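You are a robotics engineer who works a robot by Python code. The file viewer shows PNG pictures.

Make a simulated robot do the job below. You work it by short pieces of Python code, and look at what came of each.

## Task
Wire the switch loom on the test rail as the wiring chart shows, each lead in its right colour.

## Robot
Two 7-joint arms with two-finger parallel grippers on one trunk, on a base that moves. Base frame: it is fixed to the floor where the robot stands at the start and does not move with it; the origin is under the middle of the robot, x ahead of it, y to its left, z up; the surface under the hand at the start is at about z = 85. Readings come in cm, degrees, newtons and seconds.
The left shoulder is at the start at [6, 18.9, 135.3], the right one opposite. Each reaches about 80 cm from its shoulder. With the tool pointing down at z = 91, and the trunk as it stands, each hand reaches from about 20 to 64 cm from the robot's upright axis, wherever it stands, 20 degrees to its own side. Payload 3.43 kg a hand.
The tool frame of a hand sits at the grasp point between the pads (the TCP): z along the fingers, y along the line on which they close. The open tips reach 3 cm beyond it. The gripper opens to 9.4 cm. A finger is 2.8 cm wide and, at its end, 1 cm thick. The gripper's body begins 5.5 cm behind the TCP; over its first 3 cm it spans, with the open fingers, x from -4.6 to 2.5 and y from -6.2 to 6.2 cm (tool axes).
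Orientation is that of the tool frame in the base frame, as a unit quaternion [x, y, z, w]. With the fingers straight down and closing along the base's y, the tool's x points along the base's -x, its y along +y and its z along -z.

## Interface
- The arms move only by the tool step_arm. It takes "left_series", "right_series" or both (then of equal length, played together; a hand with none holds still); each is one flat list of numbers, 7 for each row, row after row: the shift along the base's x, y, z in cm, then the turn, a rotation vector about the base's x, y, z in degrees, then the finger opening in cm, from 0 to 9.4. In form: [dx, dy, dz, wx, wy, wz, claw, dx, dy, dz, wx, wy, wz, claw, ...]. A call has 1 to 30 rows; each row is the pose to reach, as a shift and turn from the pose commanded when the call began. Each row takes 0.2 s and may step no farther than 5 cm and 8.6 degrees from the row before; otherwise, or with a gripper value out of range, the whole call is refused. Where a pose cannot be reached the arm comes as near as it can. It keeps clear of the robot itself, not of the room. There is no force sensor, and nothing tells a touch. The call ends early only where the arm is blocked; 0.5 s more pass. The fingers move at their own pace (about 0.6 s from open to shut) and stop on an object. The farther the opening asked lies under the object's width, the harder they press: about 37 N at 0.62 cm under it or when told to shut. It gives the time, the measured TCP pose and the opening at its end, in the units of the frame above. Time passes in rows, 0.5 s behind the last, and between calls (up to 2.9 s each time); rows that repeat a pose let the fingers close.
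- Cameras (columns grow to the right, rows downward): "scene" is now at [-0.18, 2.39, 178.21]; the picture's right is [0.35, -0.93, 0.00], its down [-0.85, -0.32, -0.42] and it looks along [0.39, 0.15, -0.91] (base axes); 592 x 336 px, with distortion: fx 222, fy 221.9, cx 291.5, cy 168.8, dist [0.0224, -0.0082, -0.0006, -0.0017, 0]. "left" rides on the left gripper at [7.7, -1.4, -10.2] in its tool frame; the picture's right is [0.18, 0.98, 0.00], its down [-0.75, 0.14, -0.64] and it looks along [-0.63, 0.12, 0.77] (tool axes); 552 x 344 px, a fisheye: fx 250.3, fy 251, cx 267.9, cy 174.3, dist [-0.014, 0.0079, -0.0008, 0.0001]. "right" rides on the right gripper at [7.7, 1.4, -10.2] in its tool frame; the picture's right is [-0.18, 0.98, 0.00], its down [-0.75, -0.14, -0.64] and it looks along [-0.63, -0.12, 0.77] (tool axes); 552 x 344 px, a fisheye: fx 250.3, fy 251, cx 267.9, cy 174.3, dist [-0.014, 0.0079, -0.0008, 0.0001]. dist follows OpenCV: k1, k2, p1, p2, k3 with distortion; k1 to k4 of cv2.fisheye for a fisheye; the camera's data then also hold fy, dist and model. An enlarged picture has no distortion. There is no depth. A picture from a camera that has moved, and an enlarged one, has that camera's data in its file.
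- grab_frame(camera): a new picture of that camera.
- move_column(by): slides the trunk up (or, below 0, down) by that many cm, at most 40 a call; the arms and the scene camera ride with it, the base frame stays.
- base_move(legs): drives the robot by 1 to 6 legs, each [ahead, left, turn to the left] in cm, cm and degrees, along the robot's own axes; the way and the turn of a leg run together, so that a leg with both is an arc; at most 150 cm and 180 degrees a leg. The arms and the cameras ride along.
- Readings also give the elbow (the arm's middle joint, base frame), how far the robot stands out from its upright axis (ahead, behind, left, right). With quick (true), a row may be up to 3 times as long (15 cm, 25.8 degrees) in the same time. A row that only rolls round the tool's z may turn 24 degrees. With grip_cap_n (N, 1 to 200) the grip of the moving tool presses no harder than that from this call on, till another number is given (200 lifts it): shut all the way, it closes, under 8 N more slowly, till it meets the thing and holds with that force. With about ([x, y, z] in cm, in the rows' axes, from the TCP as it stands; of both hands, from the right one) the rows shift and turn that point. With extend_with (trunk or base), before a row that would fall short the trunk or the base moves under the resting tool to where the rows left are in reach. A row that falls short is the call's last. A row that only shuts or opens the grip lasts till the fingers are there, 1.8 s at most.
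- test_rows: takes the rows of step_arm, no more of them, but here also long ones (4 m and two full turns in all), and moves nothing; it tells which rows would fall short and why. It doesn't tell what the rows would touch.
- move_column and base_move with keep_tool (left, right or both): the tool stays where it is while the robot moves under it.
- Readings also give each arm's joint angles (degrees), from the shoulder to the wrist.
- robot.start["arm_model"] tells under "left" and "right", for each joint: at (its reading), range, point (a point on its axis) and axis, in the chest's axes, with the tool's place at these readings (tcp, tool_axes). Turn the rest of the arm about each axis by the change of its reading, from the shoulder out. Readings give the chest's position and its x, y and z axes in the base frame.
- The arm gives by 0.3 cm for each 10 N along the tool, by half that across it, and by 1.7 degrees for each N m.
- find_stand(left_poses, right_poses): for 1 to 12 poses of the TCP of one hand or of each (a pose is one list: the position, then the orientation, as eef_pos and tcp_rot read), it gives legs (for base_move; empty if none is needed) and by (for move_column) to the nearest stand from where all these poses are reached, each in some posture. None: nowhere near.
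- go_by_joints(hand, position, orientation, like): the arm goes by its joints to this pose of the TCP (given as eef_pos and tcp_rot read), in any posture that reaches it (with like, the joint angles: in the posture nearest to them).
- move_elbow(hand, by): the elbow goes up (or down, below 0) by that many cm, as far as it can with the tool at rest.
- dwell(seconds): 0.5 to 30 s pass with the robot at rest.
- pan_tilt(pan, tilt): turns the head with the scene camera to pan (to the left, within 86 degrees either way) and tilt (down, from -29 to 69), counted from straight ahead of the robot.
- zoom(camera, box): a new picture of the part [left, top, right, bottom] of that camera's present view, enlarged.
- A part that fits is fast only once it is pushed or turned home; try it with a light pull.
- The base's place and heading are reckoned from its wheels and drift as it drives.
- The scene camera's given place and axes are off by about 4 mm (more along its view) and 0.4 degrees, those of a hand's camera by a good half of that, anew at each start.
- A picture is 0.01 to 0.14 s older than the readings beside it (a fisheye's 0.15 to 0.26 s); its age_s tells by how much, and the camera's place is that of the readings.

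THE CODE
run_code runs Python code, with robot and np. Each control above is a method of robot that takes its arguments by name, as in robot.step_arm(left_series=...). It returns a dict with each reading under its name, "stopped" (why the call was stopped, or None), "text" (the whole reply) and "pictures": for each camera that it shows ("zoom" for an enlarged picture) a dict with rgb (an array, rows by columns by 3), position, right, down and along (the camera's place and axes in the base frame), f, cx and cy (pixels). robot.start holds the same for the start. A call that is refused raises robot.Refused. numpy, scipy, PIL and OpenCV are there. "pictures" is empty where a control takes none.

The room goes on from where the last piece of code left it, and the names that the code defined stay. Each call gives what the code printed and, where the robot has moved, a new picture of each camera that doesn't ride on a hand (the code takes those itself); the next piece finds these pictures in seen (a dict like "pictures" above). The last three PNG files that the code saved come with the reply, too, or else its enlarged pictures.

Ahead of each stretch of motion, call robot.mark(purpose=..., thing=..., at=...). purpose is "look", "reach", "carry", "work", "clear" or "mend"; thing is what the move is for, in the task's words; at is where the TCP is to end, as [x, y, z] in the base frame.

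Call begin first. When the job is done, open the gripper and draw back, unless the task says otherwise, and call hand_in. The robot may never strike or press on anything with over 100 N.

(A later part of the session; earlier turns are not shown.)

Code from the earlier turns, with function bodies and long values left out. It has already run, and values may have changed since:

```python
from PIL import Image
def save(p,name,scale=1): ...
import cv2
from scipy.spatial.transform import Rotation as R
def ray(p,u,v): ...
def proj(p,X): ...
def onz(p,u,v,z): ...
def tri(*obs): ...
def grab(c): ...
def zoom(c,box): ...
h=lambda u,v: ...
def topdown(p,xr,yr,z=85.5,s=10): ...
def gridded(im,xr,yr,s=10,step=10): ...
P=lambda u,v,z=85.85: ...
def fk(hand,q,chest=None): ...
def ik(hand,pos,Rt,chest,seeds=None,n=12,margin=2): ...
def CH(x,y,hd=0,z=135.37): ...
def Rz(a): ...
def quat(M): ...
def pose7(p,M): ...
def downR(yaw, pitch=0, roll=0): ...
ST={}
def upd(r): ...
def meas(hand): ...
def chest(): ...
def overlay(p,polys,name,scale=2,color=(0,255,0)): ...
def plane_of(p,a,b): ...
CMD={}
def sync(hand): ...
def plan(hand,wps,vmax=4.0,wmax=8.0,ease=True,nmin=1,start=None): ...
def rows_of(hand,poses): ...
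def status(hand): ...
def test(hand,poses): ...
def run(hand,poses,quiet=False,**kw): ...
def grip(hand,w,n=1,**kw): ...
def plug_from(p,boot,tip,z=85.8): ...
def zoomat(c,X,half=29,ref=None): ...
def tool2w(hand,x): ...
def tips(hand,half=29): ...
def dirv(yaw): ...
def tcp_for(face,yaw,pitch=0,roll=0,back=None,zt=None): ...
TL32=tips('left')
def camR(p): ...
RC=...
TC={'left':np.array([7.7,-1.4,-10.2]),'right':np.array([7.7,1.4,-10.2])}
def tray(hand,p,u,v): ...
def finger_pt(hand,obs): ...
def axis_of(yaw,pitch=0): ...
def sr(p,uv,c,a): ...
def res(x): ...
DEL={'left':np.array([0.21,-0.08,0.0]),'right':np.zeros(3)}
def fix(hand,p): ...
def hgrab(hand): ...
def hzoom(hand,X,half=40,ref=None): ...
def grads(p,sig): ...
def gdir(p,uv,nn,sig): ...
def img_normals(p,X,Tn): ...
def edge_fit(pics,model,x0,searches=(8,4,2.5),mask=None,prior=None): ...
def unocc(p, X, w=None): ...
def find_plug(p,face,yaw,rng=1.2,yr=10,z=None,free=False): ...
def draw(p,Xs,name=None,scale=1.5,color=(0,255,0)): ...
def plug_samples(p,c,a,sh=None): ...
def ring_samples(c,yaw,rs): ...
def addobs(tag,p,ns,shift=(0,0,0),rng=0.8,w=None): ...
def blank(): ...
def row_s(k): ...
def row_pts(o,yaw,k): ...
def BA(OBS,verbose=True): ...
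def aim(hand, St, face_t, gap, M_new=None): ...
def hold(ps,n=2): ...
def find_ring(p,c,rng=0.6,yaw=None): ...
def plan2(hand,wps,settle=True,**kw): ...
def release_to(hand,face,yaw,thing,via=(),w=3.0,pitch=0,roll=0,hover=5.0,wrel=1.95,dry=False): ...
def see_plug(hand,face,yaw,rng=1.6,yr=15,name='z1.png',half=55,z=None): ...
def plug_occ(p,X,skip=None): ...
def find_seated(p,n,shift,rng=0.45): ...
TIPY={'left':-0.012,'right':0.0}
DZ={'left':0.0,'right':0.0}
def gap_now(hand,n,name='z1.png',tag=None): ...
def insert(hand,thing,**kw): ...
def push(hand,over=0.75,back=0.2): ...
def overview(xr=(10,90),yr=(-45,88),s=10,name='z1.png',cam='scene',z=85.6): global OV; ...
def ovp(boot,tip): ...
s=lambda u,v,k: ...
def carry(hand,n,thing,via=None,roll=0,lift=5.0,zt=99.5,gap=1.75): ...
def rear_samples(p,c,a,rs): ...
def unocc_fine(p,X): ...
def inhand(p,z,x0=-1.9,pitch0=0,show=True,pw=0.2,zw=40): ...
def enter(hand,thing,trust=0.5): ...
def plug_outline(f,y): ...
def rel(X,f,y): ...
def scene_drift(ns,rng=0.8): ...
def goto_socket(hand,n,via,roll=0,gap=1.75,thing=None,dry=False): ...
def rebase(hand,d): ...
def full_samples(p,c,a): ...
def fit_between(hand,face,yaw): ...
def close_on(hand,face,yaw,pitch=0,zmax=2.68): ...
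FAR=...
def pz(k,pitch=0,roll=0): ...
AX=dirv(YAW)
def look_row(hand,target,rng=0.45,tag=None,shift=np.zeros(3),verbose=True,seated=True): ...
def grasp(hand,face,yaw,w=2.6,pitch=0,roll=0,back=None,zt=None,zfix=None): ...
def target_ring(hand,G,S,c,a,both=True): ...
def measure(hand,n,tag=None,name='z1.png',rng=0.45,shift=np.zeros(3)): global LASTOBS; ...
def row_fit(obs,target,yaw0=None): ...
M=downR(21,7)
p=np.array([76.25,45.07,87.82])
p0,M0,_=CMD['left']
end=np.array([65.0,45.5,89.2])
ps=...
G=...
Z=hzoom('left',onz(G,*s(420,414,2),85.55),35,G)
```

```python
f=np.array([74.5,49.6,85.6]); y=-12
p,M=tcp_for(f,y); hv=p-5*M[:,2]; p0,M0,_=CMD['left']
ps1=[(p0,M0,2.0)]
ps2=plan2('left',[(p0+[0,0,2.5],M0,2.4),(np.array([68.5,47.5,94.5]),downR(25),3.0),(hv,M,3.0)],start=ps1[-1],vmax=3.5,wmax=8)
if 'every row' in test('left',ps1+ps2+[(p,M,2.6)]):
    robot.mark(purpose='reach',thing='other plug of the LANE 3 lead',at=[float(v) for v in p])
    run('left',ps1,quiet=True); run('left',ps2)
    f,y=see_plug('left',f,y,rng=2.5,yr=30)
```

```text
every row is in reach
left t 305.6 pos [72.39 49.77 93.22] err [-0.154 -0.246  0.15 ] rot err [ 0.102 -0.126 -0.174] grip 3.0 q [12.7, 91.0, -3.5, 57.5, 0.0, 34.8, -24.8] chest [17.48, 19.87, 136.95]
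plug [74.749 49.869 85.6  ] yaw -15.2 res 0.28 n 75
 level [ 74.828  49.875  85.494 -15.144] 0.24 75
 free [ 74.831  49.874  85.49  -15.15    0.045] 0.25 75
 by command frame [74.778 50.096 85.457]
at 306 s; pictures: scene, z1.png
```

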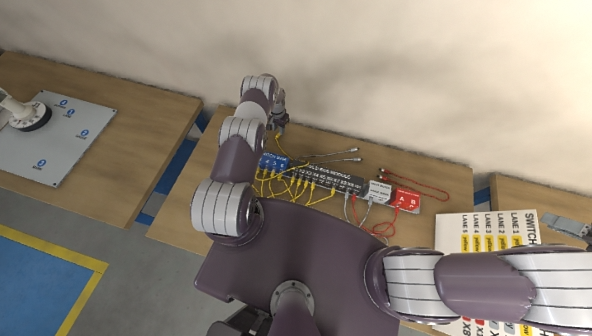

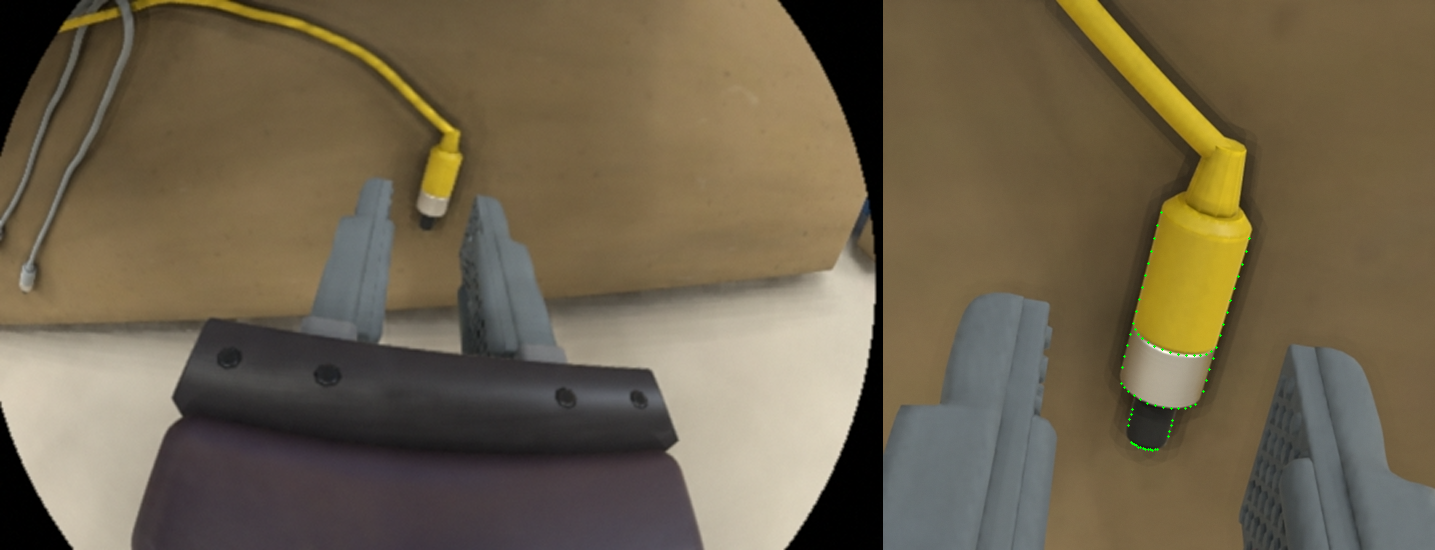

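```python
ok=grasp('left',f,y,w=2.6)
print(ok)
if ok:
    p0,M0,_=CMD['left']
    via=[(p0+[-0.7,-0.5,5.5],M0),(np.array([67.5,35.0,100.5]),downR(-14)),(np.array([58.0,21.5,101.5]),downR(-8)),(np.array([51.0,21.0,99.5]),downR(0))]
    ok=goto_socket('left','X5',via,thing='yellow plug of the LANE 3 lead to X5')
    if ok: measure('left','X5')
    overview(xr=(40,95),yr=(-35,60),s=13,name='z2.png')
```

```text
plug [74.641 49.983 85.6  ] yaw -15.0 res 0.73 n 75
 before closing: face in tool [-1.879  0.069  2.454] axis [-1.     0.001  0.004] z at grip 2.477 res 0.29 n 106
left t 307.5 pos [72.98 50.32 88.08] err [ 0.132 -0.299  0.081] rot err [-0.015 -0.114 -0.144] grip 1.37 q [13.2, 105.6, -6.9, 40.5, 0.0, 40.5, -28.3] chest [17.49, 19.88, 136.95]
True
every row is in reach
left t 311.4 pos [50.69 22.19 91.97] err [-0.012 -0.392  0.223] rot err [0.    0.    0.034] grip 1.37 q [-31.0, 69.4, 19.9, 95.8, -1.6, -5.1, 36.5] chest [17.4, 19.71, 137.34]
 row ['X7', 'X2', 'X8', 'X1', 'X9', 'X10', 'L6'] res [1.9 1.1 0.1 1.6 0.5 1.3 1.1] S [54.451 22.843 89.285  3.817 -0.107]
 socket in tool [-3.758  0.259  2.516] axis [-1.    -0.001 -0.001]
 in hand: face x -1.798 y -0.006 z 2.437 yaw 0.34 pitch -0.53 tip [-2.998  0.012  2.465] res 0.55 n 57
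 target ring moves it by [ 0.006 -0.005  0.004] res 0.28 n 42
 pin to hole: along 0.751, across [-0.     0.242  0.022]
at 312 s; pictures: scene, z1.png, z2.png
```

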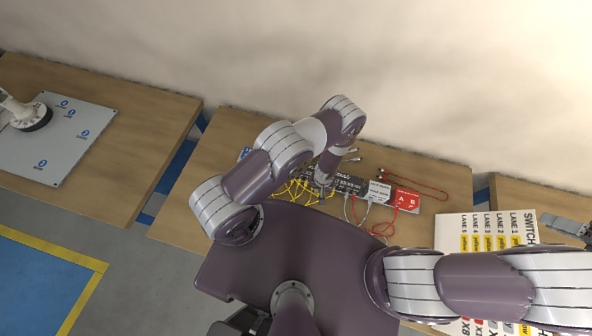

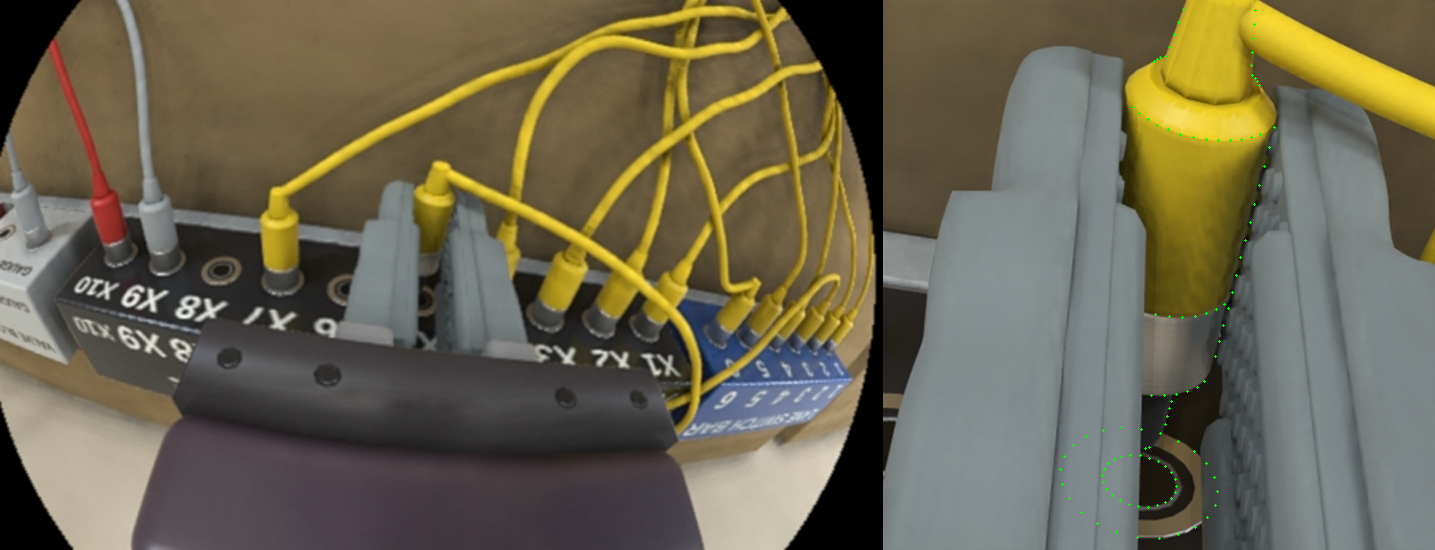

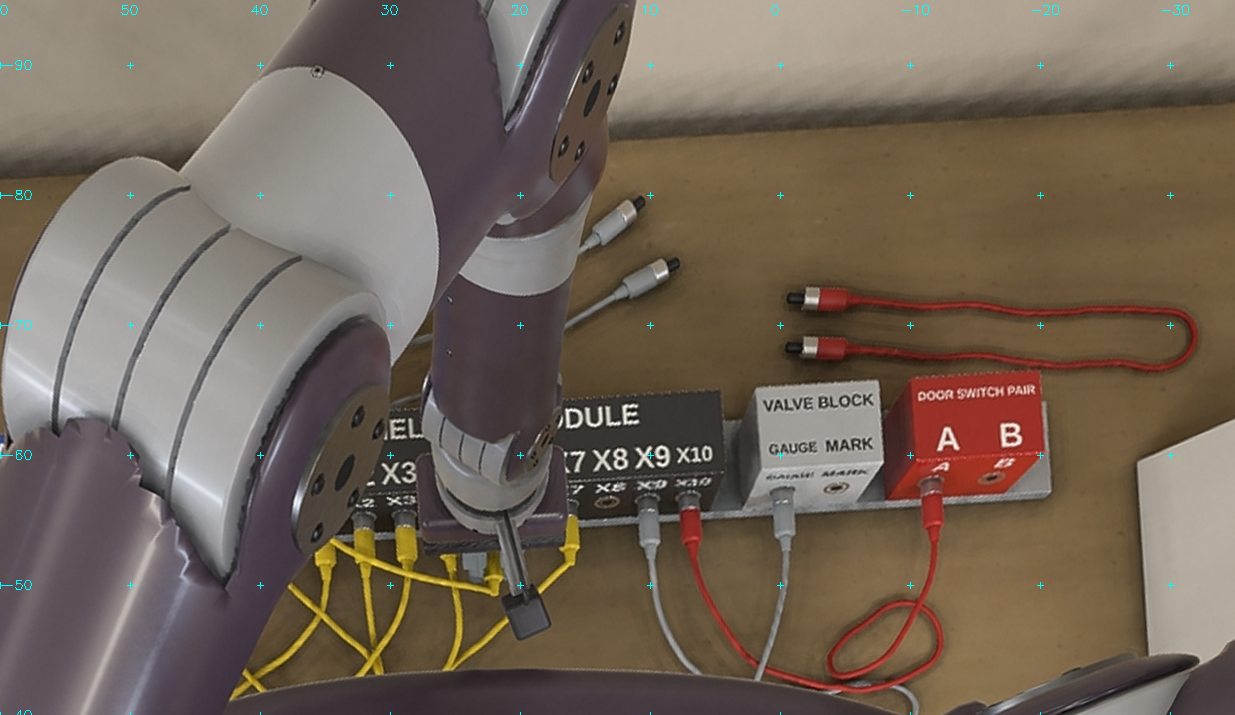

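```python
insert('left','yellow plug into X5')
```

```text
lateral [-0.016  0.253 -0.022] turn [0. 0. 0.]
 gap 0.910 across [-0.    -0.02   0.022] socket in tool [-2.723 -0.013  2.498]
left t 314.5 pos [52.55 22.69 91.86] err [ 0.118 -0.26   0.134] rot err [-0.103 -0.348 -0.081] grip 1.37 q [-28.9, 69.8, 19.3, 93.5, 0.4, -3.0, 32.3] chest [17.4, 19.73, 137.23]
 gap 0.015 across [ 0.    -0.033  0.033] socket in tool [-1.828 -0.027  2.512]
 SEATED X5
at 314 s; pictures: scene, z1.png
```

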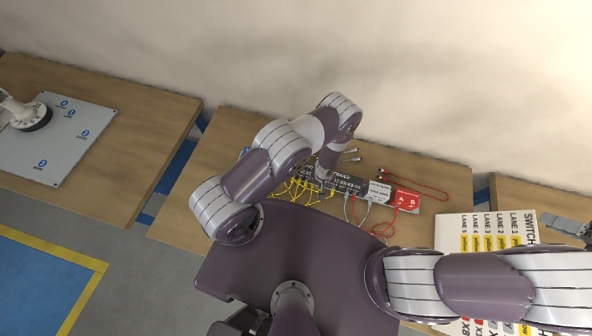

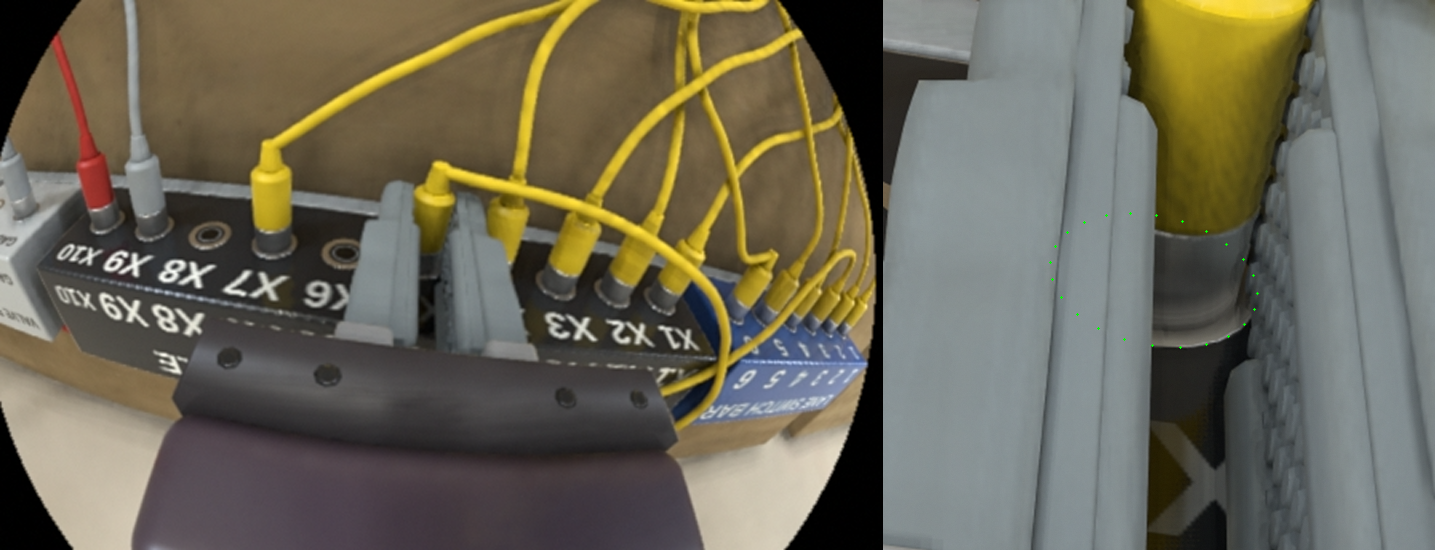

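```python
def ispic(v): return isinstance(v,dict) and 'rgb' in v
for k,v in list(globals().items()):
    if ispic(v): print(k,v['rgb'].shape,round(v['f']),v.get('hand'),end=' | ')
    elif isinstance(v,(list,tuple)) and len(v)>0 and (ispic(v[0]) or (isinstance(v[0],(list,tuple)) and len(v[0]) and ispic(v[0][0]))): print('\nLIST',k,len(v),[type(x).__name__ if not isinstance(x,float) else x for x in v])
print()
TR=tips('right')
Image.fromarray(np.hstack([z['rgb'] for z in TR[0]])).save('z1.png'); print(TR[2],[z['rgb'].shape for z in TR[0]])
```

```text
S0 (336, 592, 3) 222 None | L0 (344, 552, 3) 250 None | R0 (344, 552, 3) 250 None | ZS (335, 592, 3) 677 None | ZR (552, 552, 3) 810 None | ZL (552, 552, 3) 922 None | ZR2 (552, 552, 3) 745 None | ZL2 (552, 552, 3) 955 None | Za (552, 552, 3) 1566 None | Zb (552, 552, 3) 233 None | S1 (336, 592, 3) 222 None | L1 (344, 552, 3) 250 None | R1 (344, 552, 3) 250 None | Zs1 (335, 592, 3) 647 None | R2 (344, 552, 3) 250 None | Z (552, 552, 3) 1785 left | Z2 (335, 592, 3) 1428 None | Zs (335, 592, 3) 1487 None | ZF4 (552, 552, 3) 780 None | Zs2 (335, 592, 3) 647 None | ZF0 (552, 552, 3) 780 None | Zs3 (335, 592, 3) 466 None | Zs4 (335, 592, 3) 694 None | Zl (552, 552, 3) 457 None | Zl2 (552, 552, 3) 953 None | Zr (552, 552, 3) 1513 right | 
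LIST TL94 3 ['list', 'tuple', 9.38]

LIST TL32 3 ['list', 'tuple', 3.22]
A (552, 552, 3) 1566 left | B (552, 552, 3) 457 left | A1 (552, 552, 3) 1473 left | A2 (552, 552, 3) 1473 left | G (344, 552, 3) 250 left | B1 (552, 552, 3) 1319 left | B2 (552, 552, 3) 687 left | Zk (552, 552, 3) 2059 left | Zk2 (552, 552, 3) 2059 left | Z3 (552, 552, 3) 1143 left | Zq (552, 552, 3) 2059 right | Sg (336, 592, 3) 222 None | Zq2 (335, 592, 3) 1062 None | 
3.5 [(552, 552, 3), (552, 552, 3)]
at 314 s; pictures: z1.png
```

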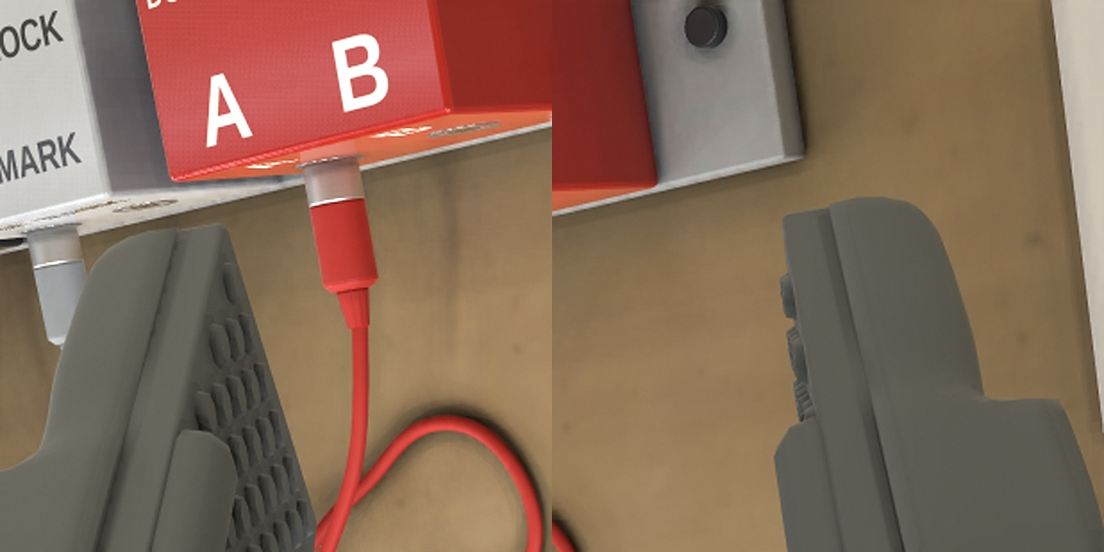

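```python
def fmap(hand,Z,w,sg,dl,x=1.36,sc=140):
    ys=np.arange(-0.7,2.1,1/sc); zs=np.arange(3.5,0.2,-1/sc)
    Y,Zz=np.meshgrid(ys,zs); Xt=np.stack([np.full_like(Y,x),sg*(Y+w/2),Zz],-1).reshape(-1,3)
    Rt=camR(Z)@RC[hand].T
    Xw=np.array(Z['position'])+(Xt-TC[hand]-dl)@Rt.T
    uv=proj(Z,Xw).astype(np.float32).reshape(*Y.shape,2)
    im=cv2.remap(Z['rgb'],uv[...,0],uv[...,1],cv2.INTER_CUBIC)
    im=np.clip((im.astype(float)-40)*1.9,0,255).astype(np.uint8).copy()
    for yy in (0,1): u=int(round((yy+0.7)*sc)); im[::4,u]=(255,0,255)
    for zz in (3,2,1): v=int(round((3.5-zz)*sc)); im[v,::4]=(255,0,255)
    return im
def cmp(dl):
    a=[fmap('left',TL32[0][0],3.22,-1,DEL['left']),fmap('left',TL32[0][1],3.22,1,DEL['left'])]
    b=[fmap('right',TR[0][1],3.5,1,dl),fmap('right',TR[0][0],3.5,-1,dl)]
    Image.fromarray(np.vstack([np.hstack(a),np.hstack(b)])).resize((1176,1386)).save('z1.png')
cmp(np.zeros(3))
```

```text
at 314 s; pictures: z1.png
```

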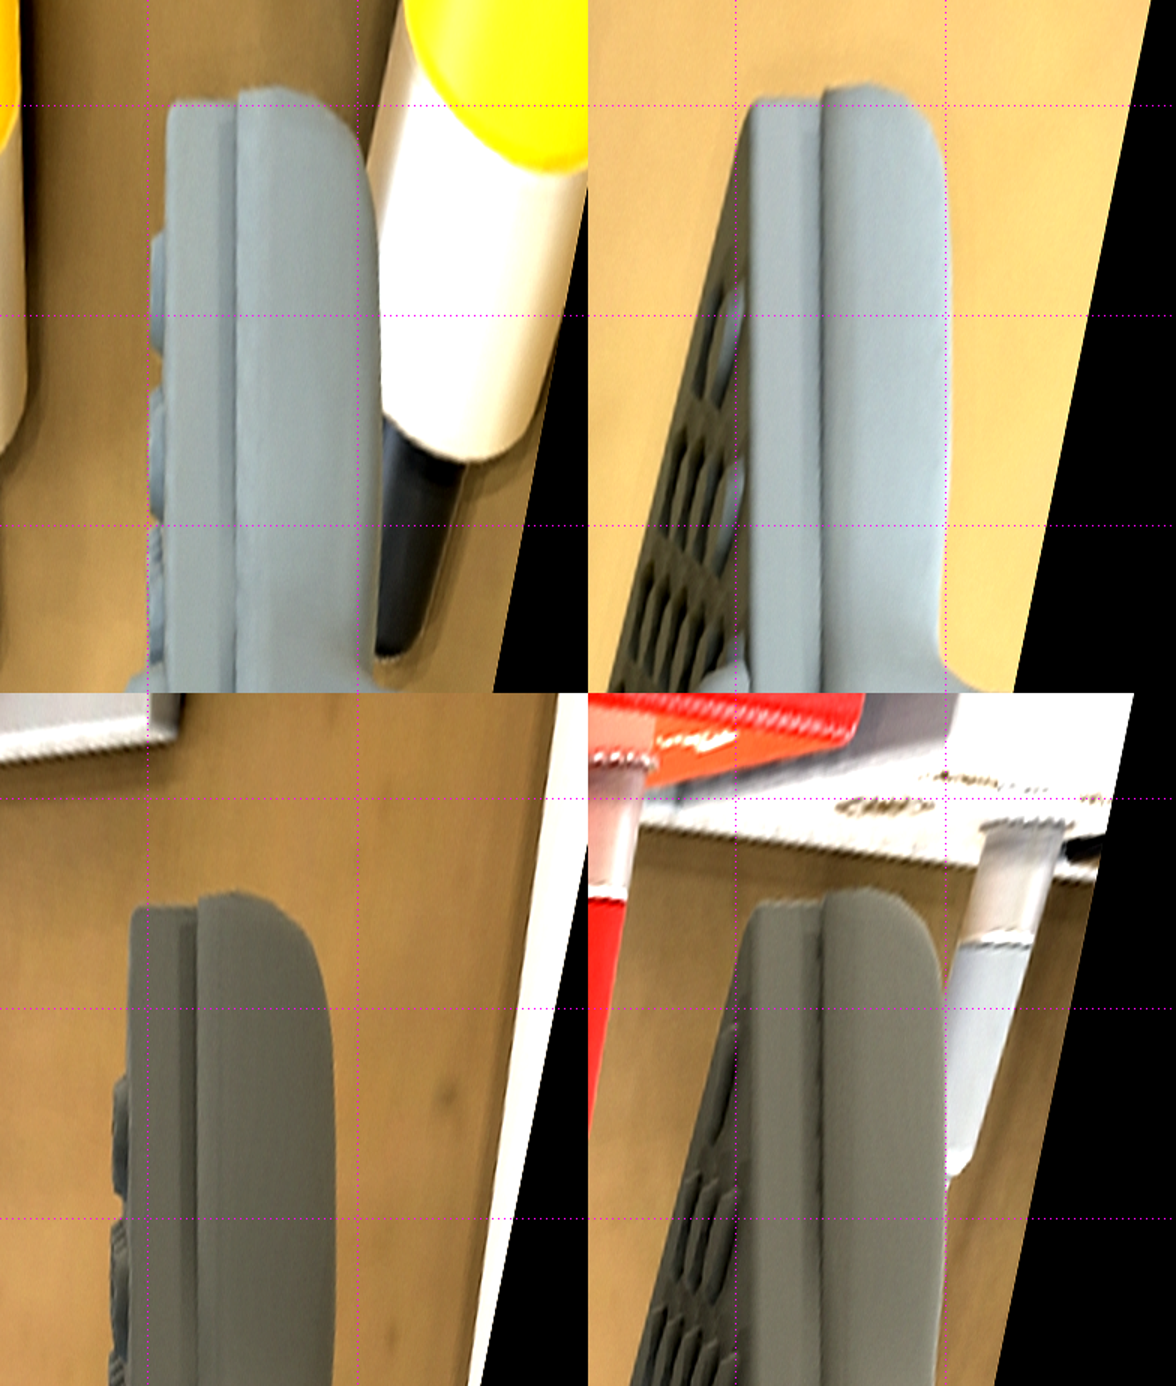

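```python
cmp(np.array([0.25,0.165,0.0]))
```

```text
at 314 s; pictures: z1.png
```

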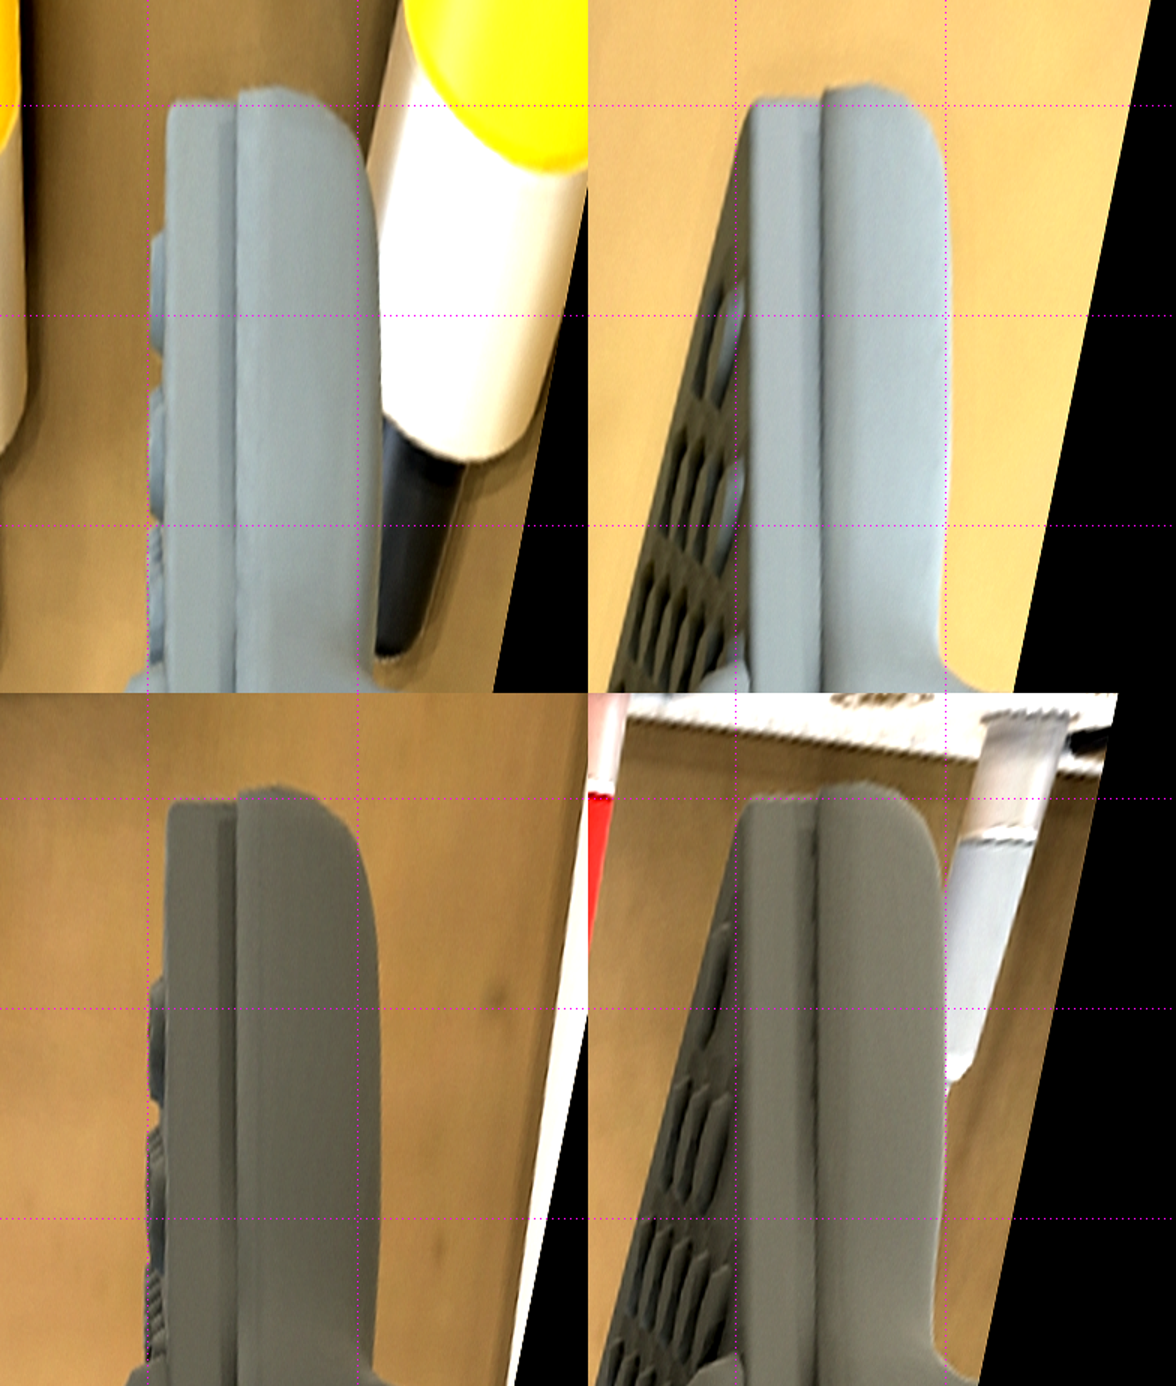

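```python
DEL['right']=np.array([0.26,0.155,0.0]); TIPY['right']=0.005
S0=grab('scene')
for k,(f,y) in {'G2a':([74.4,8.9,85.6],-65),'G2b':([79.0,11.4,85.6],-52),'R2a':([68.1,-1.6,85.6],86),'R2b':([71.9,-1.7,85.6],87)}.items():
    Z=zoomat('scene',np.array(f),20,S0); FAR[k]=find_plug(Z,np.array(f),y,1.2,12)
q0=np.array(ST['right_joint angles']); ch=chest(); print(q0,meas('right'))
for P,Mt in [((58,-8,112),downR(-40)),((64,2,108),downR(-50,0,5)),((70,8,104),downR(-52,0,8))]:
    sol=ik('right',np.array(P,float),Mt,ch,seeds=[np.array([-10,70,20,70,0,10,40.])],n=0)
    for q1 in sol:
        print(P,q1.round(0))
        for t in np.linspace(0,1,11):
            p,Rt,pts=fk('right',q0+t*(q1-q0),ch)
            tip=p+3*Rt[:,2]; cam=p+Rt@[9.5,1.4,-10.2]
            print('  %.1f'%t,'tip',tip.round(1),'cam',cam.round(1),'elbow',pts[3].round(0),'wrist',pts[5].round(0))
```

```text
plug [74.351  8.89  85.6  ] yaw -62.2 res 0.26 n 74
plug [78.892 11.442 85.6  ] yaw -51.8 res 0.23 n 73
plug [68.319 -1.581 85.6  ] yaw 88.4 res 0.27 n 74
plug [72.106 -1.722 85.6  ] yaw 88.2 res 0.29 n 74
[  68.9   46.1   27.5   49.2 -141.8  -79.1  -79. ] (array([ 51.92, -38.49, 122.16]), array([[ 0.88 ,  0.047,  0.472],
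       [-0.201, -0.865,  0.461],
       [ 0.43 , -0.5  , -0.752]]))
(58, -8, 112) [ 14.  33.  21. 106.  -1.  19.  26.]
  0.0 tip [ 53.1 -37.2 119.8] cam [ 55.3 -46.5 133.1] elbow [ 33. -25. 149.] wrist [ 42. -48. 137.]
  0.1 tip [ 61.1 -36.1 120.9] cam [ 59.6 -46.8 133.2] elbow [ 35. -24. 150.] wrist [ 46. -45. 137.]
  0.2 tip [ 67.5 -35.  122. ] cam [ 62.4 -46.6 132.4] elbow [ 38. -22. 151.] wrist [ 50. -42. 136.]
  0.3 tip [ 72.2 -34.  122.5] cam [ 63.6 -45.4 130.5] elbow [ 40. -21. 152.] wrist [ 53. -38. 135.]
  0.4 tip [ 75.1 -32.9 122. ] cam [ 63.5 -42.9 127.7] elbow [ 41. -19. 152.] wrist [ 55. -34. 135.]
  0.5 tip [ 76.3 -31.4 120.4] cam [ 62.2 -38.6 124.6] elbow [ 43. -17. 153.] wrist [ 57. -29. 134.]
  0.6 tip [ 75.6 -28.9 117.8] cam [ 60.2 -32.5 121.8] elbow [ 44. -14. 154.] wrist [ 59. -25. 134.]
  0.7 tip [ 73.2 -25.4 114.8] cam [ 57.7 -25.1 120. ] elbow [ 45. -12. 155.] wrist [ 59. -21. 133.]
  0.8 tip [ 69.2 -20.6 112. ] cam [ 55.2 -16.9 119.5] elbow [ 46. -10. 155.] wrist [ 59. -16. 133.]
  0.9 tip [ 64.  -14.7 109.8] cam [ 53.1  -8.6 120.3] elbow [ 46.  -7. 156.] wrist [ 59. -12. 133.]
  1.0 tip [ 58.  -8. 109.] cam [ 51.6  -0.8 122.2] elbow [ 46.  -5. 157.] wrist [ 58.  -8. 133.]
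(64, 2, 108) [-0. 43. 22. 95. 10. 17. 40.]
  0.0 tip [ 53.1 -37.2 119.8] cam [ 55.3 -46.5 133.1] elbow [ 33. -25. 149.] wrist [ 42. -48. 137.]
  0.1 tip [ 62.4 -35.3 120.8] cam [ 60.9 -46.3 132.8] elbow [ 36. -24. 150.] wrist [ 47. -45. 136.]
  0.2 tip [ 70.  -33.3 121.8] cam [ 64.8 -45.4 131.5] elbow [ 39. -22. 150.] wrist [ 52. -41. 135.]
  0.3 tip [ 75.8 -31.2 122.2] cam [ 67.1 -43.2 128.9] elbow [ 42. -20. 150.] wrist [ 56. -36. 134.]
  0.4 tip [ 79.8 -28.8 121.4] cam [ 68.  -39.3 125.4] elbow [ 44. -17. 151.] wrist [ 59. -31. 133.]
  0.5 tip [ 81.8 -25.9 119.4] cam [ 67.5 -33.5 121.6] elbow [ 46. -15. 151.] wrist [ 62. -26. 132.]
  0.6 tip [ 81.9 -22.2 116.4] cam [ 66.1 -25.9 118.4] elbow [ 47. -12. 151.] wrist [ 64. -20. 131.]
  0.7 tip [ 79.9 -17.5 112.7] cam [ 64.  -17.  116.4] elbow [ 49.  -9. 152.] wrist [ 65. -15. 130.]
  0.8 tip [ 76.1 -11.7 109.2] cam [ 61.8  -7.6 115.9] elbow [ 49.  -6. 152.] wrist [ 65.  -9. 130.]
  0.9 tip [ 70.7  -5.1 106.5] cam [ 59.8   1.5 116.7] elbow [ 50.  -2. 152.] wrist [ 64.  -4. 129.]
  1.0 tip [ 64.2   2.2 105. ] cam [ 58.3   9.6 118.3] elbow [ 50.   1. 153.] wrist [ 63.   1. 128.]
(70, 8, 104) [-7. 56. 18. 78. 11. 20. 49.]
  0.0 tip [ 53.1 -37.2 119.8] cam [ 55.3 -46.5 133.1] elbow [ 33. -25. 149.] wrist [ 42. -48. 137.]
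  0.1 tip [ 63.2 -35.5 120.5] cam [ 61.7 -46.4 132.5] elbow [ 37. -24. 149.] wrist [ 48. -45. 136.]
  0.2 tip [ 71.6 -33.4 121.2] cam [ 66.3 -45.5 130.9] elbow [ 40. -22. 149.] wrist [ 54. -41. 134.]
  0.3 tip [ 78.2 -30.9 121.4] cam [ 69.4 -43.  128. ] elbow [ 43. -20. 149.] wrist [ 58. -36. 133.]
  0.4 tip [ 83.  -28.1 120.5] cam [ 71.1 -38.7 124.1] elbow [ 46. -17. 148.] wrist [ 62. -30. 132.]
  0.5 tip [ 85.8 -24.6 118.3] cam [ 71.4 -32.2 119.9] elbow [ 48. -14. 148.] wrist [ 66. -25. 130.]
  0.6 tip [ 86.6 -20.1 114.9] cam [ 70.7 -23.7 116.2] elbow [ 50. -11. 148.] wrist [ 68. -19. 129.]
  0.7 tip [ 85.3 -14.5 110.8] cam [ 69.3 -13.9 113.7] elbow [ 51.  -7. 148.] wrist [ 69. -12. 128.]
  0.8 tip [ 82.1  -7.7 106.7] cam [ 67.5  -3.5 112.8] elbow [ 52.  -3. 147.] wrist [ 70.  -6. 127.]
  0.9 tip [ 76.9  -0.  103.2] cam [ 65.7   6.5 113.2] elbow [ 53.   0. 147.] wrist [ 69.   0. 125.]
  1.0 tip [ 70.3   8.3 101. ] cam [ 64.1  15.5 114.3] elbow [ 53.   4. 147.] wrist [ 68.   6. 124.]
at 314 s; pictures: 1135_zoom.png, 1136_zoom.png, 1137_zoom.png
```

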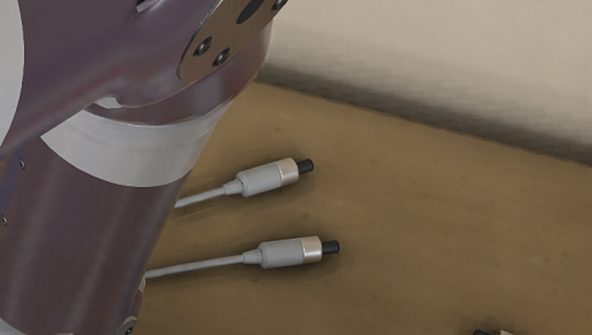

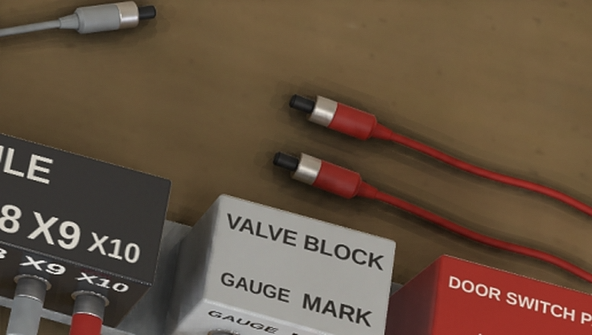

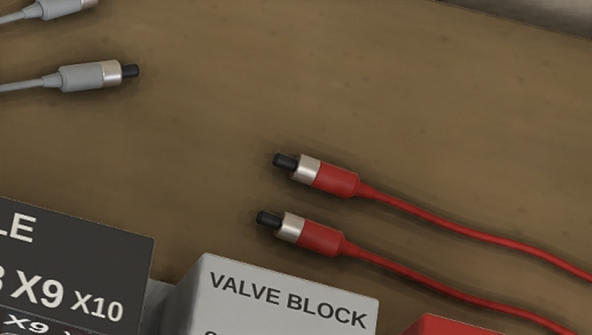

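```python
p0,M0,_=CMD['left']; up=p0-3.0*M0[:,2]-0.15*AX; rest=np.array([44.0,62.0,106.0])
ps1=[(p0,M0,1.95),(p0-0.8*M0[:,2],M0,1.95)]
ps2=plan('left',[(up,M0,1.95),(np.array([50.5,27.0,102.0]),downR(6),2.5),(rest,downR(25),3.0)],start=ps1[-1],vmax=4.5,wmax=8)
if 'every row' in test('left',ps1+ps2):
    robot.mark(purpose='clear',thing='plug in X5',at=[float(v) for v in rest])
    run('left',ps1[:1],quiet=True); run('left',ps1[1:]+ps2)
    overview(xr=(40,95),yr=(-35,65),s=13,name='z2.png')
    S0=grab('scene'); Z=zoomat('scene',np.array([62,35,89.]),22,S0); Image.fromarray(Z['rgb']).resize((1184,670)).save('z1.png')
```

```text
every row is in reach
left t 318.2 pos [ 43.84  61.65 105.99] err [-0.16 -0.35 -0.01] rot err [-0.137  0.087 -0.29 ] grip 2.97 q [48.0, 41.5, 21.0, 115.3, 0.1, 2.4, -23.3] chest [17.31, 19.96, 137.36]
at 318 s; pictures: scene, z2.png, z1.png
```

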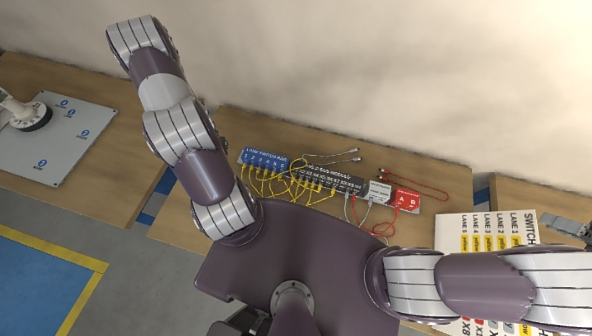

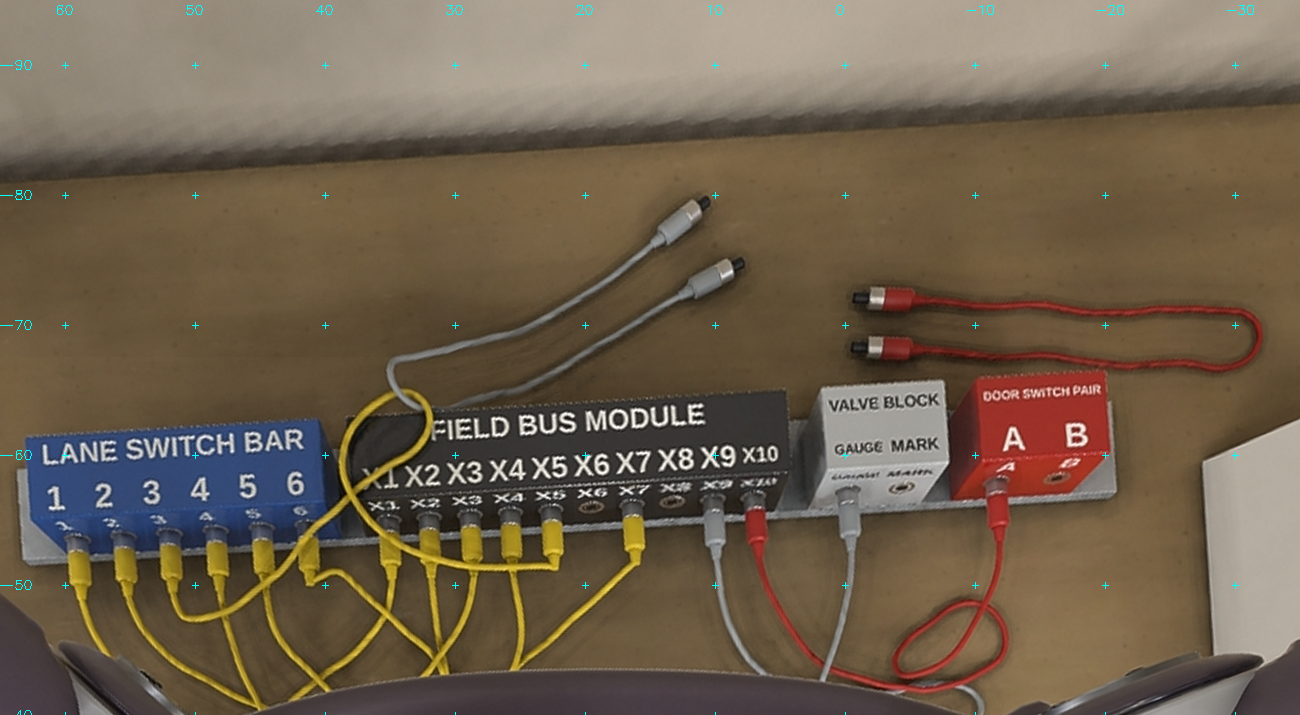

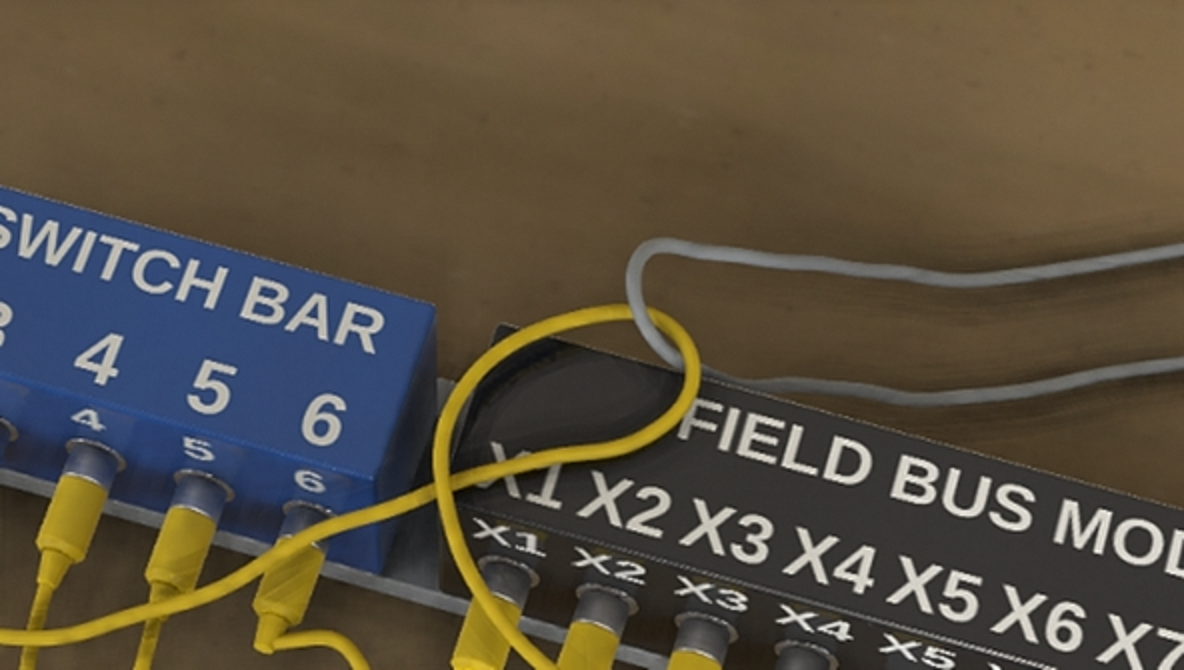

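```python
q0=np.array(ST['right_joint angles']); ch=chest()
P=np.array([57.,-10,111]); Mt=downR(72)
q1=ik('right',P,Mt,ch,seeds=[np.array([14,45,30,90,0,10,-80.])],n=0)[0]; print(q1.round(0))
p0=meas('right')[0]
for t in np.linspace(0,1,11):
    p,Rt,pts=fk('right',q0+t*(q1-q0),ch); d=(P-p0)/np.linalg.norm(P-p0); e=(p-p0)-((p-p0)@d)*d
    tip=p+3*Rt[:,2]; cam=p+Rt@[9.5,1.4,-10.2]
    print('  %.1f'%t,'tip',tip.round(1),'cam',cam.round(1),'elbow',pts[3].round(0),'wrist',pts[5].round(0),'dev %.1f'%np.linalg.norm(e))
```

```text
[ 18.  31.  28. 102.  -0.  19. -90.]
  0.0 tip [ 53.1 -37.2 120. ] cam [ 55.3 -46.4 133.3] elbow [ 33. -25. 149.] wrist [ 42. -48. 138.] dev 0.1
  0.1 tip [ 60.8 -36.1 121. ] cam [ 59.6 -45.4 134.4] elbow [ 35. -24. 150.] wrist [ 46. -45. 137.] dev 7.0
  0.2 tip [ 67.  -35.3 122. ] cam [ 62.9 -44.4 135. ] elbow [ 37. -22. 151.] wrist [ 49. -42. 136.] dev 12.7
  0.3 tip [ 71.4 -34.7 122.4] cam [ 65.1 -43.2 134.7] elbow [ 39. -21. 151.] wrist [ 52. -38. 135.] dev 16.8
  0.4 tip [ 74.2 -34.  121.8] cam [ 66.2 -41.8 133.6] elbow [ 41. -19. 152.] wrist [ 54. -34. 134.] dev 19.1
  0.5 tip [ 75.1 -32.7 120. ] cam [ 66.2 -39.8 131.7] elbow [ 42. -17. 153.] wrist [ 56. -30. 134.] dev 19.7
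  0.6 tip [ 74.2 -30.6 117.3] cam [ 65.2 -37.1 129.3] elbow [ 43. -15. 153.] wrist [ 57. -26. 133.] dev 18.5
  0.7 tip [ 71.7 -27.3 114.2] cam [ 63.3 -33.6 126.6] elbow [ 44. -13. 154.] wrist [ 58. -22. 132.] dev 15.8
  0.8 tip [ 67.8 -22.7 111.2] cam [ 60.4 -29.2 124.2] elbow [ 45. -11. 155.] wrist [ 58. -18. 132.] dev 11.6
  0.9 tip [ 62.7 -16.8 108.9] cam [ 56.8 -24.2 122.3] elbow [ 45.  -9. 155.] wrist [ 58. -14. 132.] dev 6.3
  1.0 tip [ 57. -10. 108.] cam [ 52.7 -18.6 121.2] elbow [ 46.  -6. 156.] wrist [ 57. -10. 132.] dev 0.0
at 318 s; pictures: none, as the robot has not moved
```

```python
f,y=FAR['R2a']; p,M=tcp_for(f,y); hv=p-5*M[:,2]
robot.mark(purpose='reach',thing='red plug for DOOR B',at=[float(v) for v in p])
r=upd(robot.go_by_joints(hand='right',position=[float(v) for v in P],orientation=[float(v) for v in R.from_matrix(Mt).as_quat()],like=[float(v) for v in q1]))
print(r['stopped']); sync('right'); CMD['right']=(P.copy(),Mt,3.5); status('right')
if np.linalg.norm(meas('right')[0]-P)<1 and not r['stopped']:
    ps=plan2('right',[(np.array([65.5,-5.0,101.0]),downR(83),3.0),(hv,M,2.8)],vmax=4.0)
    if 'every row' in test('right',ps+[(p,M,2.6)]):
        run('right',ps); f,y=see_plug('right',f,y)
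```

```text
None
right t 321.9 pos [ 57.13 -10.08 110.99] err [ 0.13 -0.08 -0.01] rot err [-0.118 -0.227  0.021] grip 3.5 q [18.3, 32.5, 22.5, 106.4, 0.0, 18.4, -90.4] chest [17.48, 20.18, 136.41]
every row is in reach
right t 323.9 pos [68.33 -3.66 93.05] err [ 0.066 -0.079 -0.02 ] rot err [0.004 0.324 0.035] grip 2.85 q [6.0, 74.7, 15.8, 65.4, 0.1, 24.2, -94.5] chest [17.51, 20.21, 136.41]
plug [68.405 -1.391 85.6  ] yaw 87.6 res 0.27 n 75
 level [68.398 -1.355 85.555 87.808] 0.26 75
 free [68.401 -1.348 85.546 87.795  0.203] 0.29 75
 by command frame [68.383 -1.513 85.571]
at 324 s; pictures: scene, z1.png
```

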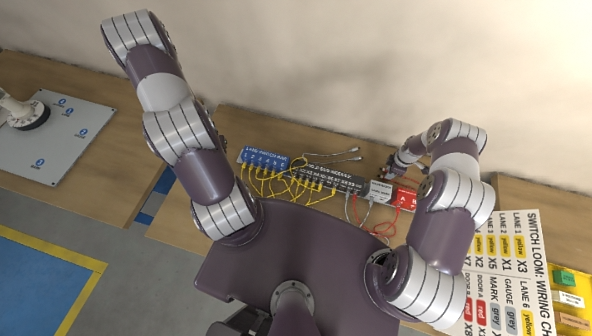

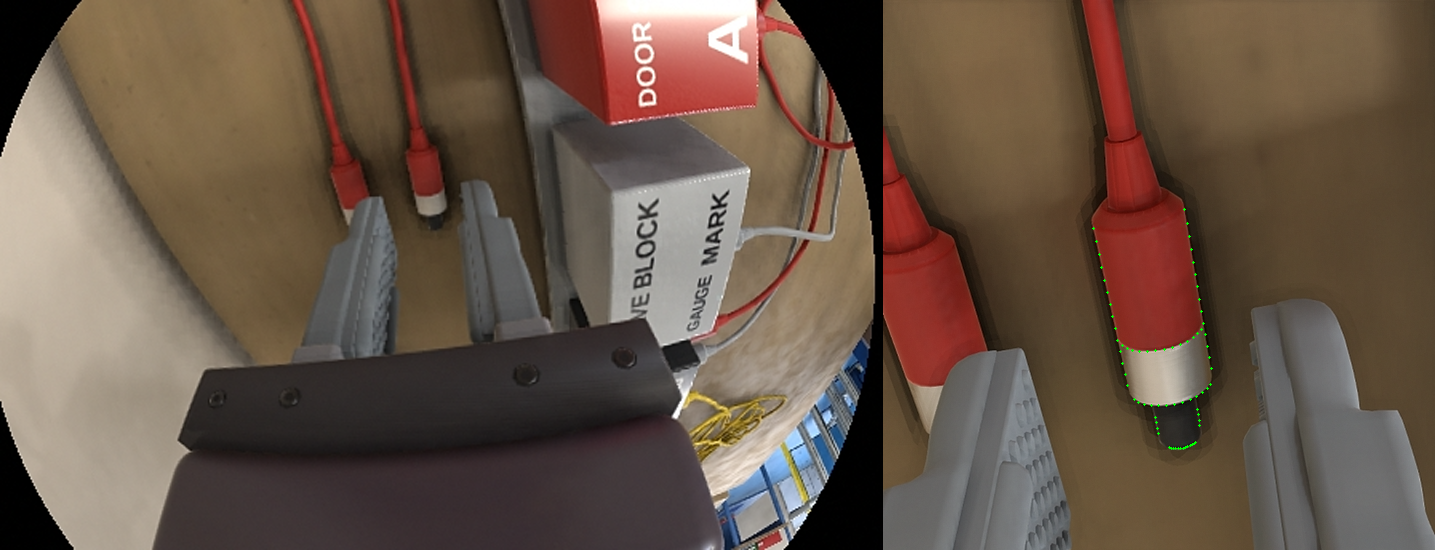

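```python
ok=grasp('right',f,y,w=2.5)
print(ok)
if ok:
    p0,M0,_=CMD['right']
    via=[(p0+[0,-0.5,5.5],M0),(np.array([65.0,-7.5,99.3]),downR(68)),(np.array([55.5,-13.0,100.0]),downR(25))]
    ok=goto_socket('right','B',via,thing='red plug to DOOR B')
    if ok: measure('right','B')
```

```text
plug [68.379 -1.277 85.6  ] yaw 87.8 res 0.25 n 73
 before closing: face in tool [-1.993 -0.096  2.435] axis [-1.    -0.002  0.002] z at grip 2.461 res 0.47 n 111
right t 325.8 pos [68.26 -3.38 88.04] err [-0.046  0.131 -0.015] rot err [0.003 0.162 0.247] grip 1.38 q [5.9, 84.8, 14.2, 57.0, 0.1, 24.0, -93.9] chest [17.49, 20.23, 136.39]
True
every row is in reach
right t 329.7 pos [ 53.15 -14.79  91.82] err [0.087 0.024 0.089] rot err [-0.351  0.218 -0.081] grip 1.38 q [28.0, 60.5, 34.7, 82.6, -7.0, 2.2, -24.8] chest [17.49, 19.99, 136.48]
 row ['A', 'MARK', 'GAUGE'] res [0.5 0.1 1.2] S [ 56.971 -14.632  89.351   3.713  -0.044]
 socket in tool [-3.733 -0.046  2.562] axis [-1.    -0.    -0.001]
 in hand: face x -1.964 y 0.006 z 2.366 yaw 0.30 pitch 0.12 tip [-3.163  0.022  2.359] res 0.41 n 65
 target ring moves it by [ 0.004 -0.027  0.006] res 0.32 n 34
 pin to hole: along 0.557, across [-0.    -0.095  0.173]
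at 330 s; pictures: scene, z1.png
```

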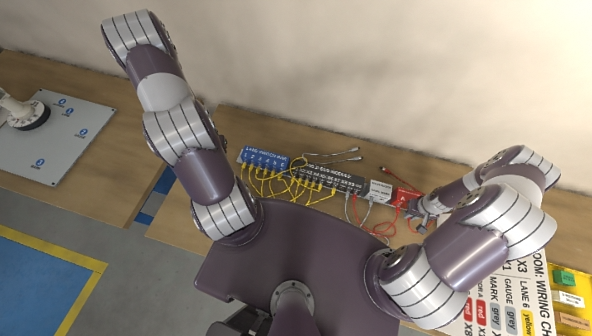

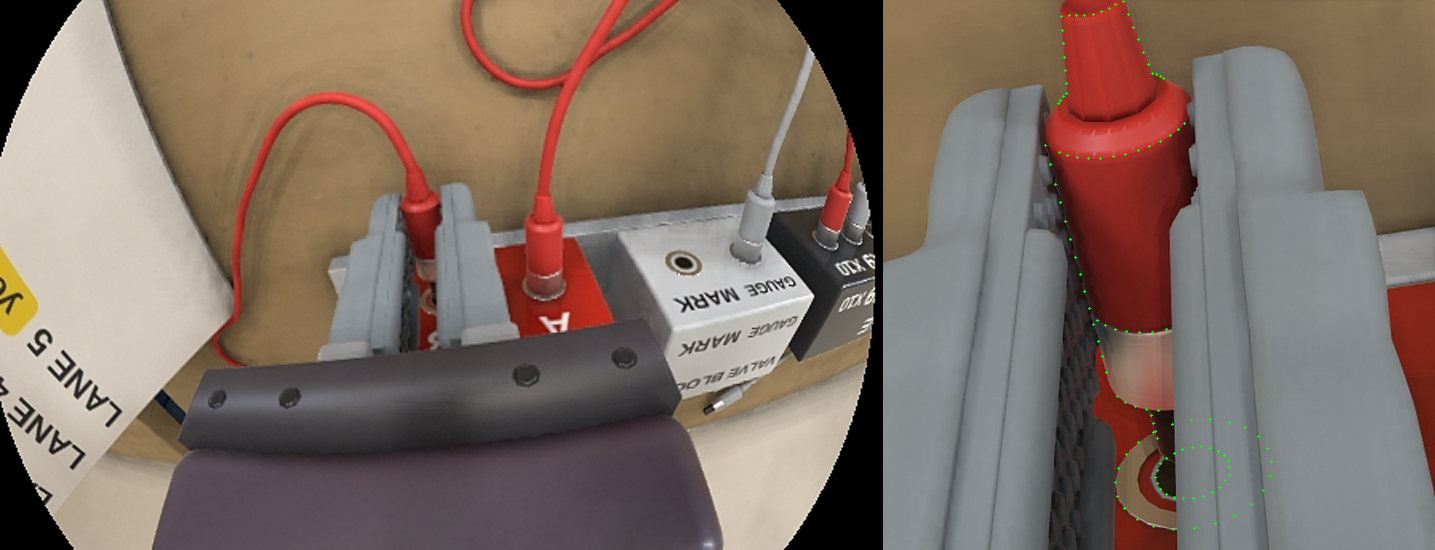

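```python
DZ['right']=0.03
insert('right','red plug into DOOR B')
overview(xr=(40,95),yr=(-45,45),s=13,name='z2.png')
```

```text
lateral [ 0.006 -0.086 -0.143] turn [0. 0. 0.]
 gap 0.944 across [-0.     0.019 -0.004] socket in tool [-2.922  0.034  2.382]
right t 332.9 pos [ 54.81 -14.73  91.7 ] err [0.187 0.068 0.111] rot err [-0.111 -0.118 -0.199] grip 1.38 q [26.9, 62.8, 31.6, 81.3, -0.2, 4.2, -30.5] chest [17.38, 20.12, 136.3]
 gap 0.031 across [0.    0.005 0.027] socket in tool [-2.01   0.022  2.414]
 SEATED B
at 333 s; pictures: scene, z1.png, z2.png
```

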